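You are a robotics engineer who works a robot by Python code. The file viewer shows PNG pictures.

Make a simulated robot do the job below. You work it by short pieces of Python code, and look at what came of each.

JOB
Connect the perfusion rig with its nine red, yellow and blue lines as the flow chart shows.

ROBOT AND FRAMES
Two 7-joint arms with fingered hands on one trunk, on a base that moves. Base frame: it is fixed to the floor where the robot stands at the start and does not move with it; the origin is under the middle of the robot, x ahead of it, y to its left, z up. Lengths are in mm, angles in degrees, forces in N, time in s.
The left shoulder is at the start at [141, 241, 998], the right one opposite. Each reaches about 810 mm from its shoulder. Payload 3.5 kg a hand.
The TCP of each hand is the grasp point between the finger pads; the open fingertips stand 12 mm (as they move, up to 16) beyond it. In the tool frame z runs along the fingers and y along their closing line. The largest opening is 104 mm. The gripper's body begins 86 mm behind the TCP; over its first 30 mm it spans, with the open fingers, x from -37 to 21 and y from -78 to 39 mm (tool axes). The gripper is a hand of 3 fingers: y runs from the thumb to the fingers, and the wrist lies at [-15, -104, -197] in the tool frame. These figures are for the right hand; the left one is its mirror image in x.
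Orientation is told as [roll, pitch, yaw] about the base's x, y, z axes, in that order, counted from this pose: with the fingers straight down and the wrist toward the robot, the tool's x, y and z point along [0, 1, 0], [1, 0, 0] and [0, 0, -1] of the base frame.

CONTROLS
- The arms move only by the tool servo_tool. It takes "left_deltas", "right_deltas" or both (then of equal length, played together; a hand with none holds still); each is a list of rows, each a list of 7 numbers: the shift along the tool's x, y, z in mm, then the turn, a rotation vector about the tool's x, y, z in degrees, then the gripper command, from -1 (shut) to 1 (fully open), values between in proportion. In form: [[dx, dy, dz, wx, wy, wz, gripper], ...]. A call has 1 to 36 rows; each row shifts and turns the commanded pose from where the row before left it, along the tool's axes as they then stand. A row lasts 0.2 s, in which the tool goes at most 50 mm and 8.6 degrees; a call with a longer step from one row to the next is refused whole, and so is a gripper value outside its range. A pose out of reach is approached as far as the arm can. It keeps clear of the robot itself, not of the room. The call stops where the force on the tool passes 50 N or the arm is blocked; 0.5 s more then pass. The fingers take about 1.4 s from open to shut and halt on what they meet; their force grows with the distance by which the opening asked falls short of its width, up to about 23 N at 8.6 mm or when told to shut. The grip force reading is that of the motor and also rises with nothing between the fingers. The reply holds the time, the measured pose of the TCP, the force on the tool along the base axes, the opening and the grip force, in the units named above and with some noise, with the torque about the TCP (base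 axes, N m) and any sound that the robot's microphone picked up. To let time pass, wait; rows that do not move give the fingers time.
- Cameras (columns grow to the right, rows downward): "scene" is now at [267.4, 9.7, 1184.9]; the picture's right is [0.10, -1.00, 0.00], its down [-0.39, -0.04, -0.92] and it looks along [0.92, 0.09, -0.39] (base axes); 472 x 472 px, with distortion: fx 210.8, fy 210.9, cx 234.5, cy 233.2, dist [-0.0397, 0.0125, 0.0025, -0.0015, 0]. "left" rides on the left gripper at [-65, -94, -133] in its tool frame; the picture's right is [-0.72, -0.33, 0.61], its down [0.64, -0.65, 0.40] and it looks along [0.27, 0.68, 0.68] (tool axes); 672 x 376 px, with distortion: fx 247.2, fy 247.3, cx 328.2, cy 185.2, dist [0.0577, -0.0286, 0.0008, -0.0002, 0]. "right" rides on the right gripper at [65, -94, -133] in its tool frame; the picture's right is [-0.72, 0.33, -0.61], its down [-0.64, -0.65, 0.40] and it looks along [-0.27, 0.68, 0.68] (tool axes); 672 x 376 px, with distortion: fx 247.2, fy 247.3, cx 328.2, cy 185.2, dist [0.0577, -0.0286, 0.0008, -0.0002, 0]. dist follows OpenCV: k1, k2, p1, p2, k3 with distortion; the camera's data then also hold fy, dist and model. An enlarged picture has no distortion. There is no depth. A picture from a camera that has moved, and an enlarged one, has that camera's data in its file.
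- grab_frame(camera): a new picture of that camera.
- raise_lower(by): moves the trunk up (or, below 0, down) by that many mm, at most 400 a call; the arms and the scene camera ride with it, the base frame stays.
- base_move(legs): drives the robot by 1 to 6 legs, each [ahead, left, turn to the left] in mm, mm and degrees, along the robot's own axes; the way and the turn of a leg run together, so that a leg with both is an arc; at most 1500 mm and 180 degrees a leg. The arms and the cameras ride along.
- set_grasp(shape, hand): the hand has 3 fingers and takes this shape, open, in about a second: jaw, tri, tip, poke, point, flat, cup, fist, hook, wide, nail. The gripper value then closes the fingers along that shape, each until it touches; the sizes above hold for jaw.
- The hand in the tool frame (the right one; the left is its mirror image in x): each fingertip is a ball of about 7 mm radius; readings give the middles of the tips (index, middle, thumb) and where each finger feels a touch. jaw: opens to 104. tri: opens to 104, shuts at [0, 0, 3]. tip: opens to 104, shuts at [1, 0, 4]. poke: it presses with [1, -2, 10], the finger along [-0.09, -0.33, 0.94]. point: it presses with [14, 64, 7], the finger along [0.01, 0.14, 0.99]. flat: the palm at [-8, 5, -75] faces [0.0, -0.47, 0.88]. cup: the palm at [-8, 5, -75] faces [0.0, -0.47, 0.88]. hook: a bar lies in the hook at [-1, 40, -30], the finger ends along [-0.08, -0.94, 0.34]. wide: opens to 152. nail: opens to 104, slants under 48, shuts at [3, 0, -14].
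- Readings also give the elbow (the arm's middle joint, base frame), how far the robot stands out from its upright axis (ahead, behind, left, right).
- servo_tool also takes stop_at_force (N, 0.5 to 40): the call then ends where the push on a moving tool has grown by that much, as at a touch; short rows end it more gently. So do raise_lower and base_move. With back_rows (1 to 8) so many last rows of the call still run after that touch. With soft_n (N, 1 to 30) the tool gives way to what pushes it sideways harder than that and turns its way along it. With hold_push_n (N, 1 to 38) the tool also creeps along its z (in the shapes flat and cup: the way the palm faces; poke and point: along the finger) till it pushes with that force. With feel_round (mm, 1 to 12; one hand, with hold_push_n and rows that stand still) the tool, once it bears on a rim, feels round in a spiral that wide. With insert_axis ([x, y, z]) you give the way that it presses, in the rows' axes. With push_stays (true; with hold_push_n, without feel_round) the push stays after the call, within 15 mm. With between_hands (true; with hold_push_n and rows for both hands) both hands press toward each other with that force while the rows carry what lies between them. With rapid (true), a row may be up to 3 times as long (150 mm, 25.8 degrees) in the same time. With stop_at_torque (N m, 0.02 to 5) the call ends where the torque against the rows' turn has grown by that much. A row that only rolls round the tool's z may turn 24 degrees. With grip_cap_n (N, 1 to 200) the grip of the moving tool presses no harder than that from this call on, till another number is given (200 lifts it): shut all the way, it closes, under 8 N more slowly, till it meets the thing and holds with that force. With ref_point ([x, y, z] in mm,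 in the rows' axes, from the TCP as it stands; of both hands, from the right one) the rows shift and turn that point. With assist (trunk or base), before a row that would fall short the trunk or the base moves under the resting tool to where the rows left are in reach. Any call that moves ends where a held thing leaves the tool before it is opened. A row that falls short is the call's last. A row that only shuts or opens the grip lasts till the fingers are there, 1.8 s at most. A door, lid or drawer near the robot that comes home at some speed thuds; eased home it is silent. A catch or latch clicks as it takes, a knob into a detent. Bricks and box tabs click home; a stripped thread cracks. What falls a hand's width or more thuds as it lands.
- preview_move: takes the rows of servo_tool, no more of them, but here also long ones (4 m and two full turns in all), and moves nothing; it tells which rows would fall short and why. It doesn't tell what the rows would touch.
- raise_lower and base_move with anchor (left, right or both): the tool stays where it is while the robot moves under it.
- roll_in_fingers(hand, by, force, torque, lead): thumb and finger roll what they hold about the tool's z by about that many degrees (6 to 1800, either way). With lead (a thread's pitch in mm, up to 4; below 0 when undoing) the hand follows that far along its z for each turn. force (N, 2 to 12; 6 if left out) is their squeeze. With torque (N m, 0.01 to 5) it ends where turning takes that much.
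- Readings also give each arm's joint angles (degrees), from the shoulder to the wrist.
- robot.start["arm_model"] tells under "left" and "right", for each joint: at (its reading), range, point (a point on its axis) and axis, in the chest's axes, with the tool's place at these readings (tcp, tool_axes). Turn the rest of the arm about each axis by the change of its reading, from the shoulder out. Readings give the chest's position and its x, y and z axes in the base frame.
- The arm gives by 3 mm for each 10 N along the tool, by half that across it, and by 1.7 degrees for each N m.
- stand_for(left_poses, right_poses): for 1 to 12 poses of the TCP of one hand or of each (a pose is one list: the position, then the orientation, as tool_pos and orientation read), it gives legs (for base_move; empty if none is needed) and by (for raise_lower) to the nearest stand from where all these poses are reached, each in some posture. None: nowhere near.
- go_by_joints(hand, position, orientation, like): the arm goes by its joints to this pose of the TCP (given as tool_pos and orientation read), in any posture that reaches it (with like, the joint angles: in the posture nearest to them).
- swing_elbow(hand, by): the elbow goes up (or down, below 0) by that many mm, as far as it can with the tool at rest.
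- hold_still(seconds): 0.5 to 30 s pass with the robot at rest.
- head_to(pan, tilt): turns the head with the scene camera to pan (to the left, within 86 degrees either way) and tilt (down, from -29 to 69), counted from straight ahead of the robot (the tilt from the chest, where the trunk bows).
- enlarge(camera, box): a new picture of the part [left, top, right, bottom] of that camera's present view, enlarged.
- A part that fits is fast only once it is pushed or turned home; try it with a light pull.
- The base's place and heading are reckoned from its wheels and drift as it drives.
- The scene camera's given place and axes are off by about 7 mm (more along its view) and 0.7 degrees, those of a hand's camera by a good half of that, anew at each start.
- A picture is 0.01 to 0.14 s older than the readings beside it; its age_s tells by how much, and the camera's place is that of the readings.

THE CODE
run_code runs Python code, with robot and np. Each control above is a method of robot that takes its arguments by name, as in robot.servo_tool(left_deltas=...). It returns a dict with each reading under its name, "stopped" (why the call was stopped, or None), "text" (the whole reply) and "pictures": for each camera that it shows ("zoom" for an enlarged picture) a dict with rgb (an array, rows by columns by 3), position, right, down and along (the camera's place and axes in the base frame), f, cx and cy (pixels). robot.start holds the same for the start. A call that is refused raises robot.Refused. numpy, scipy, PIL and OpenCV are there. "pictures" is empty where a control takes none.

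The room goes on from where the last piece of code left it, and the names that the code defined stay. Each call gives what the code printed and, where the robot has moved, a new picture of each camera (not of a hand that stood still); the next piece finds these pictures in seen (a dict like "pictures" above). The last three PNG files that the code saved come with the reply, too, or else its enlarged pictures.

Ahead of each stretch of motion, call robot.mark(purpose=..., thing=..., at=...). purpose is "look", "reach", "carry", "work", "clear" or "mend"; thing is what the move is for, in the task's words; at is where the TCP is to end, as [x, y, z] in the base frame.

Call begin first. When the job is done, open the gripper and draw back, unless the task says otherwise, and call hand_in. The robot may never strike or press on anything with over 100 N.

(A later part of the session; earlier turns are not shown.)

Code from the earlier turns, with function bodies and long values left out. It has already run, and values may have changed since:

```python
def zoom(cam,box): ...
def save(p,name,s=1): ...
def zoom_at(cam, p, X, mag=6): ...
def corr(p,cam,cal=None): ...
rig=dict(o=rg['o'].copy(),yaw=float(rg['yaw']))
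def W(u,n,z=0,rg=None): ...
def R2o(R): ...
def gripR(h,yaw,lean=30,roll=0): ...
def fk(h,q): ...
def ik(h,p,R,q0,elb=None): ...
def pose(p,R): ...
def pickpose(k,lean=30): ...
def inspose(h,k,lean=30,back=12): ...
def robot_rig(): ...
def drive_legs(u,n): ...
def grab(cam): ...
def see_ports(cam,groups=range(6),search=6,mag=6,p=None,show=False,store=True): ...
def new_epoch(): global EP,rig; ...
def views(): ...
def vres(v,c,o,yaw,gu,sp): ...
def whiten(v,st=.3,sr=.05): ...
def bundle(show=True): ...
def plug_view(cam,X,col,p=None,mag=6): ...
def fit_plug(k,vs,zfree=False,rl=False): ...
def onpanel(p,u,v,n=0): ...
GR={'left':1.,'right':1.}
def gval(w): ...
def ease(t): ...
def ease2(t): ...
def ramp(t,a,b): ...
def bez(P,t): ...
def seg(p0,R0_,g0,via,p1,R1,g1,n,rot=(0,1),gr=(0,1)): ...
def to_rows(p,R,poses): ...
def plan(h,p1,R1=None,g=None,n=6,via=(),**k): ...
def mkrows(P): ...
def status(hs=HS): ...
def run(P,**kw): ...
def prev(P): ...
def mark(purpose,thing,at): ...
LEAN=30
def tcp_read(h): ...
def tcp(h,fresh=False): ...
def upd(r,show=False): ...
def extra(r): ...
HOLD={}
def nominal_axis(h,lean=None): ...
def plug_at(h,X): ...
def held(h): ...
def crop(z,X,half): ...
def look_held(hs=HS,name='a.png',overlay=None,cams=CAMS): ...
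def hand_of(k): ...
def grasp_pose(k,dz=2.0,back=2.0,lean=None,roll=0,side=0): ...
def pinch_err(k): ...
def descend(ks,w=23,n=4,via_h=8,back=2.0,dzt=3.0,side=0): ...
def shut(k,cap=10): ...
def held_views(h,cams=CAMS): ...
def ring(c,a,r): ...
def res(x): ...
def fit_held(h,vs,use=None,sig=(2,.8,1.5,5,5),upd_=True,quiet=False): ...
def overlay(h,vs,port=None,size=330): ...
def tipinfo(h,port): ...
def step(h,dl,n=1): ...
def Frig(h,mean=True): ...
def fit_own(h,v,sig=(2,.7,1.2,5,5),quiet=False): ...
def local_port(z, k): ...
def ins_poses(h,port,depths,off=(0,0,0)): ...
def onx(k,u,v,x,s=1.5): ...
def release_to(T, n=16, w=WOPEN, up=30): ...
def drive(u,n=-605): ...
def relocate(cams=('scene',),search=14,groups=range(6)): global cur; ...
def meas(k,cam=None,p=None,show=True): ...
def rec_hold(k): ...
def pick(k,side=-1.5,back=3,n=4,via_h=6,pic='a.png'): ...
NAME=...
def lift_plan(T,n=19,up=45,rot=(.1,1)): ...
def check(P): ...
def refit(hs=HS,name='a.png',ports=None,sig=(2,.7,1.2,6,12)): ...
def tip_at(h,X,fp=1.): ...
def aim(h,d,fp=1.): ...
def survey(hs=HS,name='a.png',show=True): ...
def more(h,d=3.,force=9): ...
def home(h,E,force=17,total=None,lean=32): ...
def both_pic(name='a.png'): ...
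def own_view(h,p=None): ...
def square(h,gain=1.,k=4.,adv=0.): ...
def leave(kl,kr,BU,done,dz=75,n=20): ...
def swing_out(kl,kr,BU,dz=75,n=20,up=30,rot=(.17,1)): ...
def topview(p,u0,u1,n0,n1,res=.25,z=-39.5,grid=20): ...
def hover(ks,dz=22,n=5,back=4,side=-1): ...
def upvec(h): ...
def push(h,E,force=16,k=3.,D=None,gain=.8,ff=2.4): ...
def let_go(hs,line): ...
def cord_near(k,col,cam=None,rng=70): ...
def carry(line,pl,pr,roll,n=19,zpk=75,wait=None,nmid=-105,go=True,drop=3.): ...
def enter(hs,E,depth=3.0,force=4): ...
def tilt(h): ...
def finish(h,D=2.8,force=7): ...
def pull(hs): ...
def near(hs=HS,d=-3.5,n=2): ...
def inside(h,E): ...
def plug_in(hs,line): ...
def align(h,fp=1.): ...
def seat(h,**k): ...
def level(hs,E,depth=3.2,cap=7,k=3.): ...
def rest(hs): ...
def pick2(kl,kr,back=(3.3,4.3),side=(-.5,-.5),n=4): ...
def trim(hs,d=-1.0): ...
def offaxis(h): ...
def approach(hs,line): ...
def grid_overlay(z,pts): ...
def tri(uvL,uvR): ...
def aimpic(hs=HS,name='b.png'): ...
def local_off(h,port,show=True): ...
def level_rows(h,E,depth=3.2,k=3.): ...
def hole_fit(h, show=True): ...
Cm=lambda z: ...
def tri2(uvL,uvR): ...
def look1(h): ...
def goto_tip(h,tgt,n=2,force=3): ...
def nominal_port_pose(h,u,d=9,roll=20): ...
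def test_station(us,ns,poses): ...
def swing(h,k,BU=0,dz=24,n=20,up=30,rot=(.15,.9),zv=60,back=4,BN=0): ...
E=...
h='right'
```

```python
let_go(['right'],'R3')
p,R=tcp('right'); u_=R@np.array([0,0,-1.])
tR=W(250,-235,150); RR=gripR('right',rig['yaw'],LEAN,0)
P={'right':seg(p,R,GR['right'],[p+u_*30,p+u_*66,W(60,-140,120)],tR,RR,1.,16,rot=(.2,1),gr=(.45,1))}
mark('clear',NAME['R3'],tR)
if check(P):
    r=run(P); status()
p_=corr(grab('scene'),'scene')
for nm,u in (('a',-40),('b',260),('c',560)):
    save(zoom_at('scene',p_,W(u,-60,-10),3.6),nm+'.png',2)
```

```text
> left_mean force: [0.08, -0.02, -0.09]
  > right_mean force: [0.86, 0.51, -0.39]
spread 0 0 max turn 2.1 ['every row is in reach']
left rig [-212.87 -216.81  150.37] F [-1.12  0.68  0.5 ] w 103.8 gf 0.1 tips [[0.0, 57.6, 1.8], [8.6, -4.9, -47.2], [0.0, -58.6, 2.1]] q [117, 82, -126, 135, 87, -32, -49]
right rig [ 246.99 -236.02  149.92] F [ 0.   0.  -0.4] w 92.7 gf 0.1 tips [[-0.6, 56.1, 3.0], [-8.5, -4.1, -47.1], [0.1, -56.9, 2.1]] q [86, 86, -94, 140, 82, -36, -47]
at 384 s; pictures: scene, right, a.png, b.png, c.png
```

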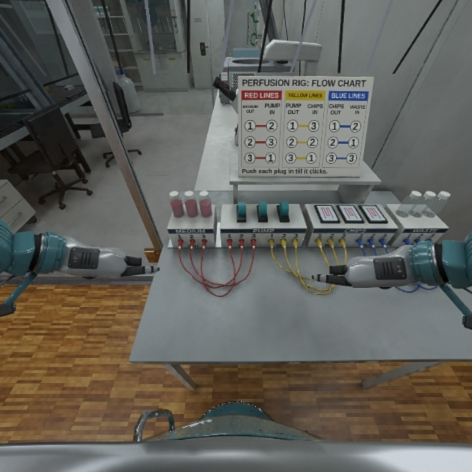

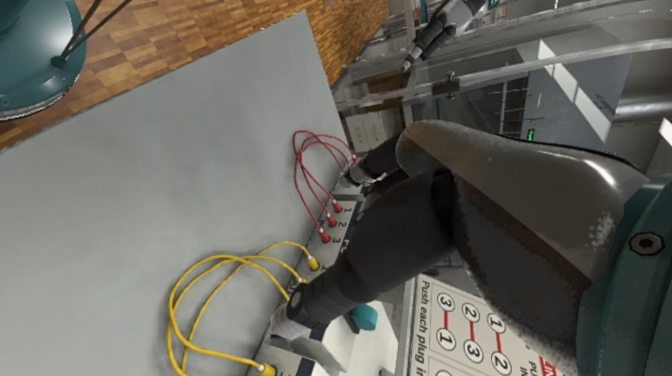

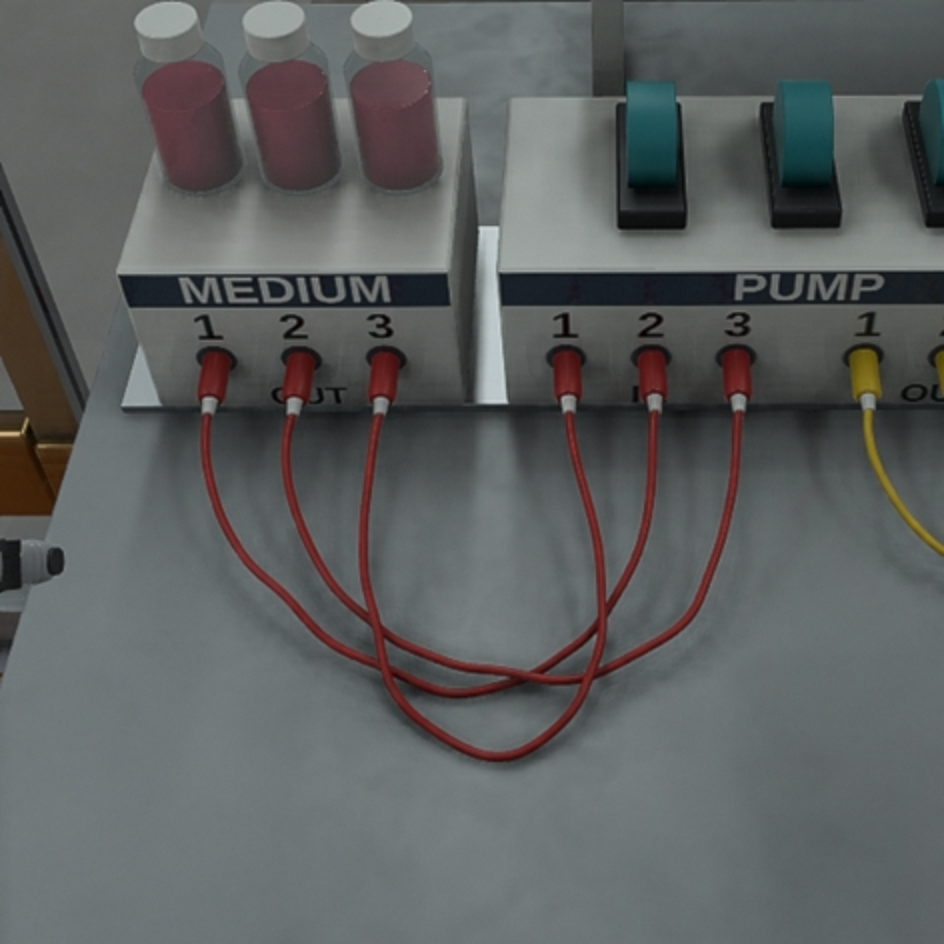

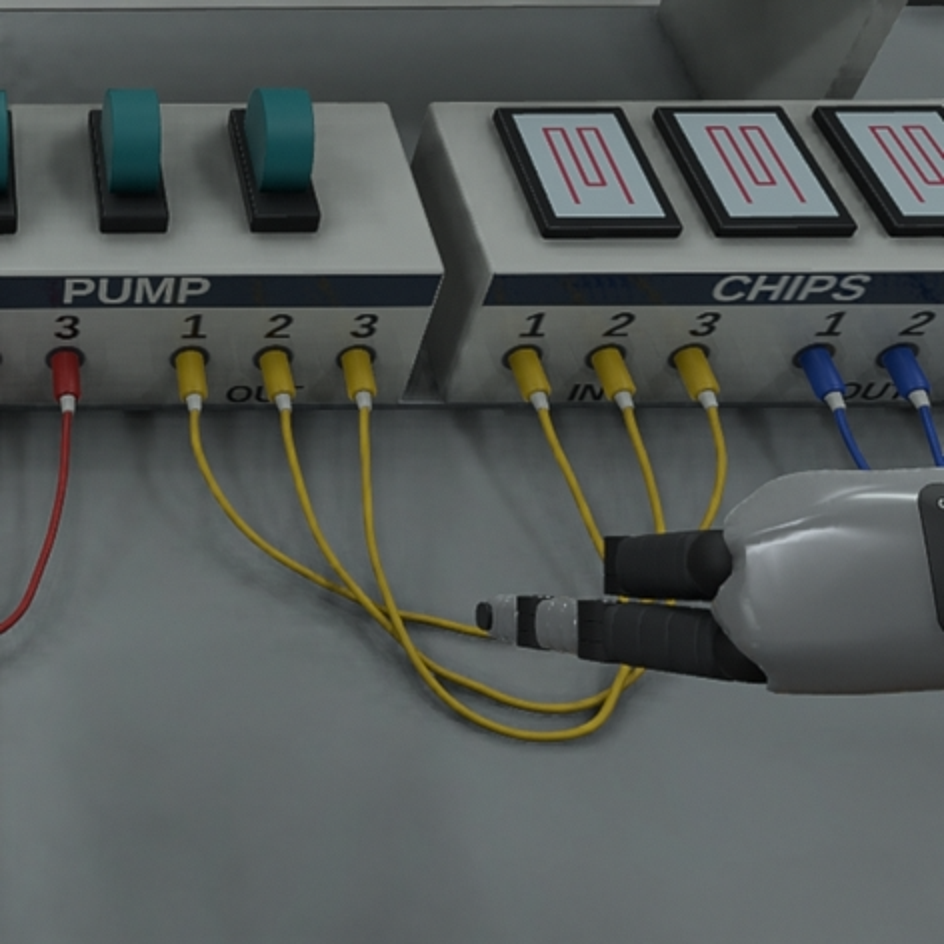

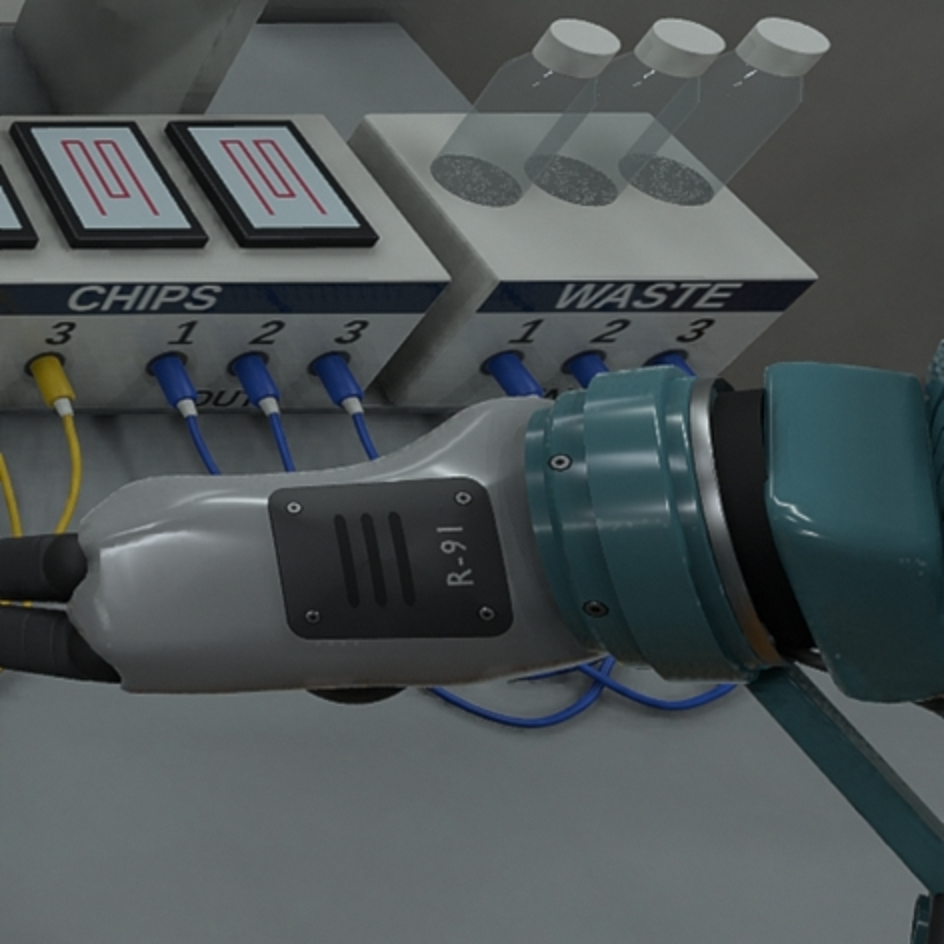

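```python
save(zoom('scene',[228,62,378,212]),'a.png',2)
save(zoom_at('scene',p_,W(40,-10,0),6),'b.png',2)
```

```text
at 384 s; pictures: a.png, b.png
```

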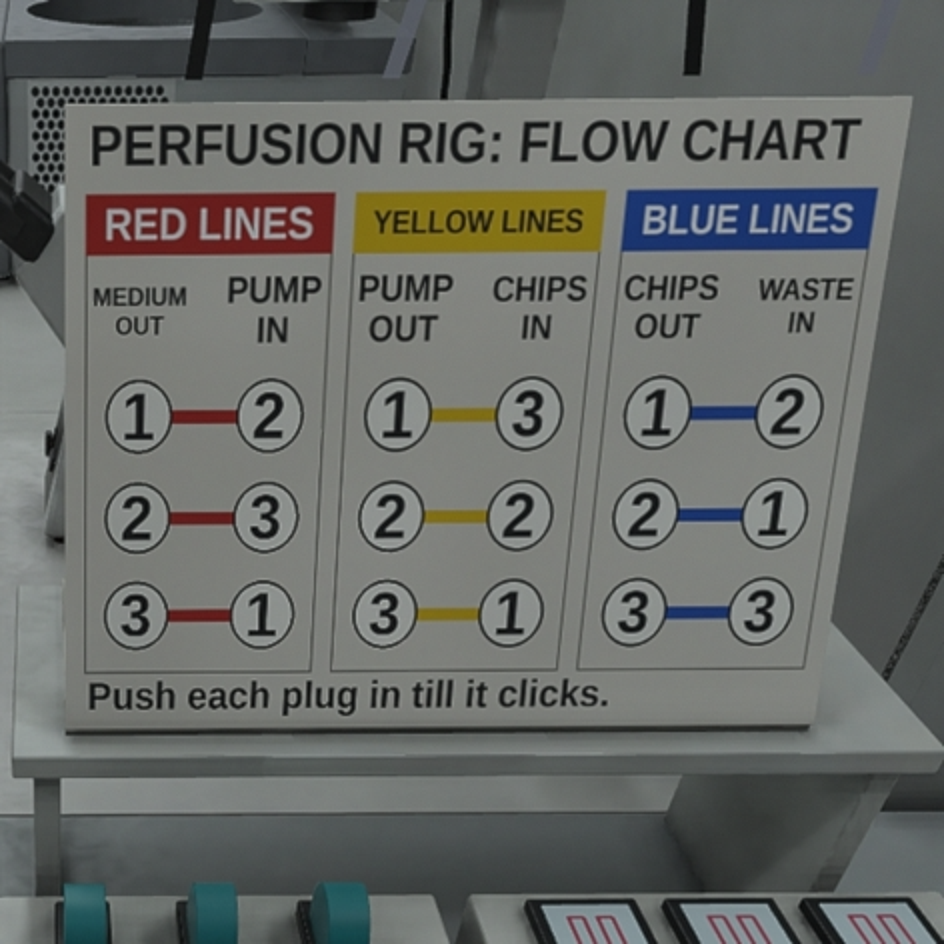

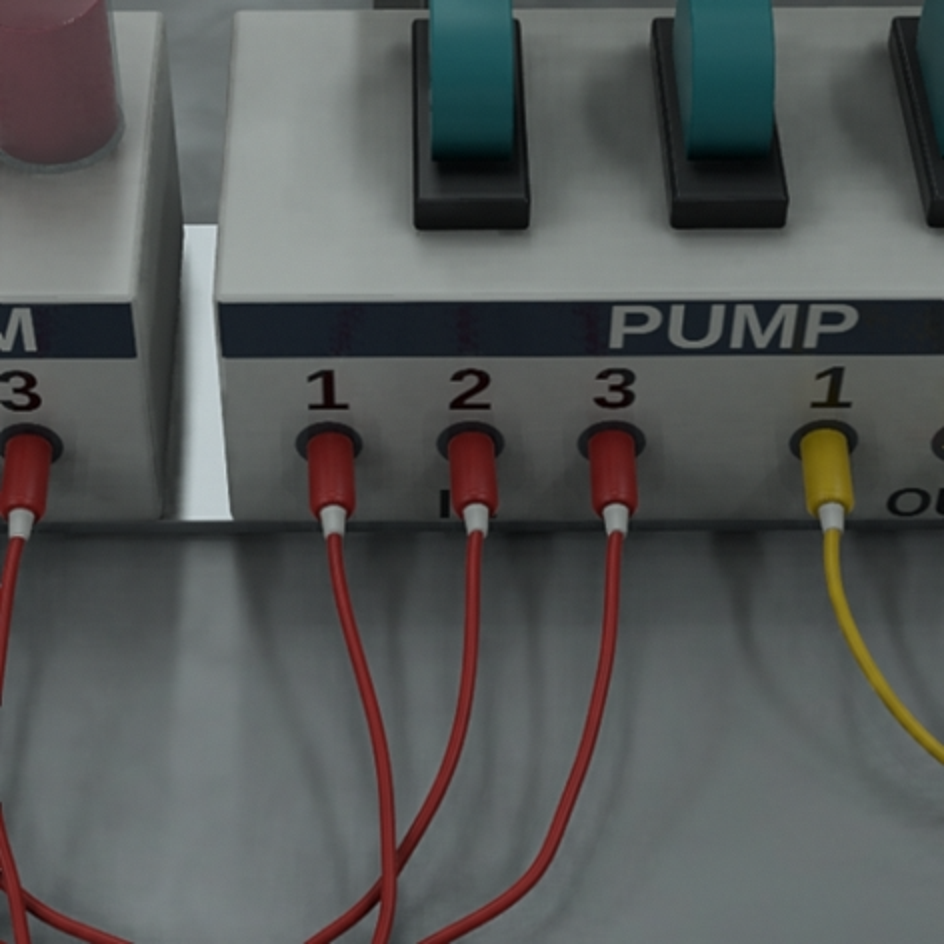

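Request:
hand_in()

```text
Handed in.
```

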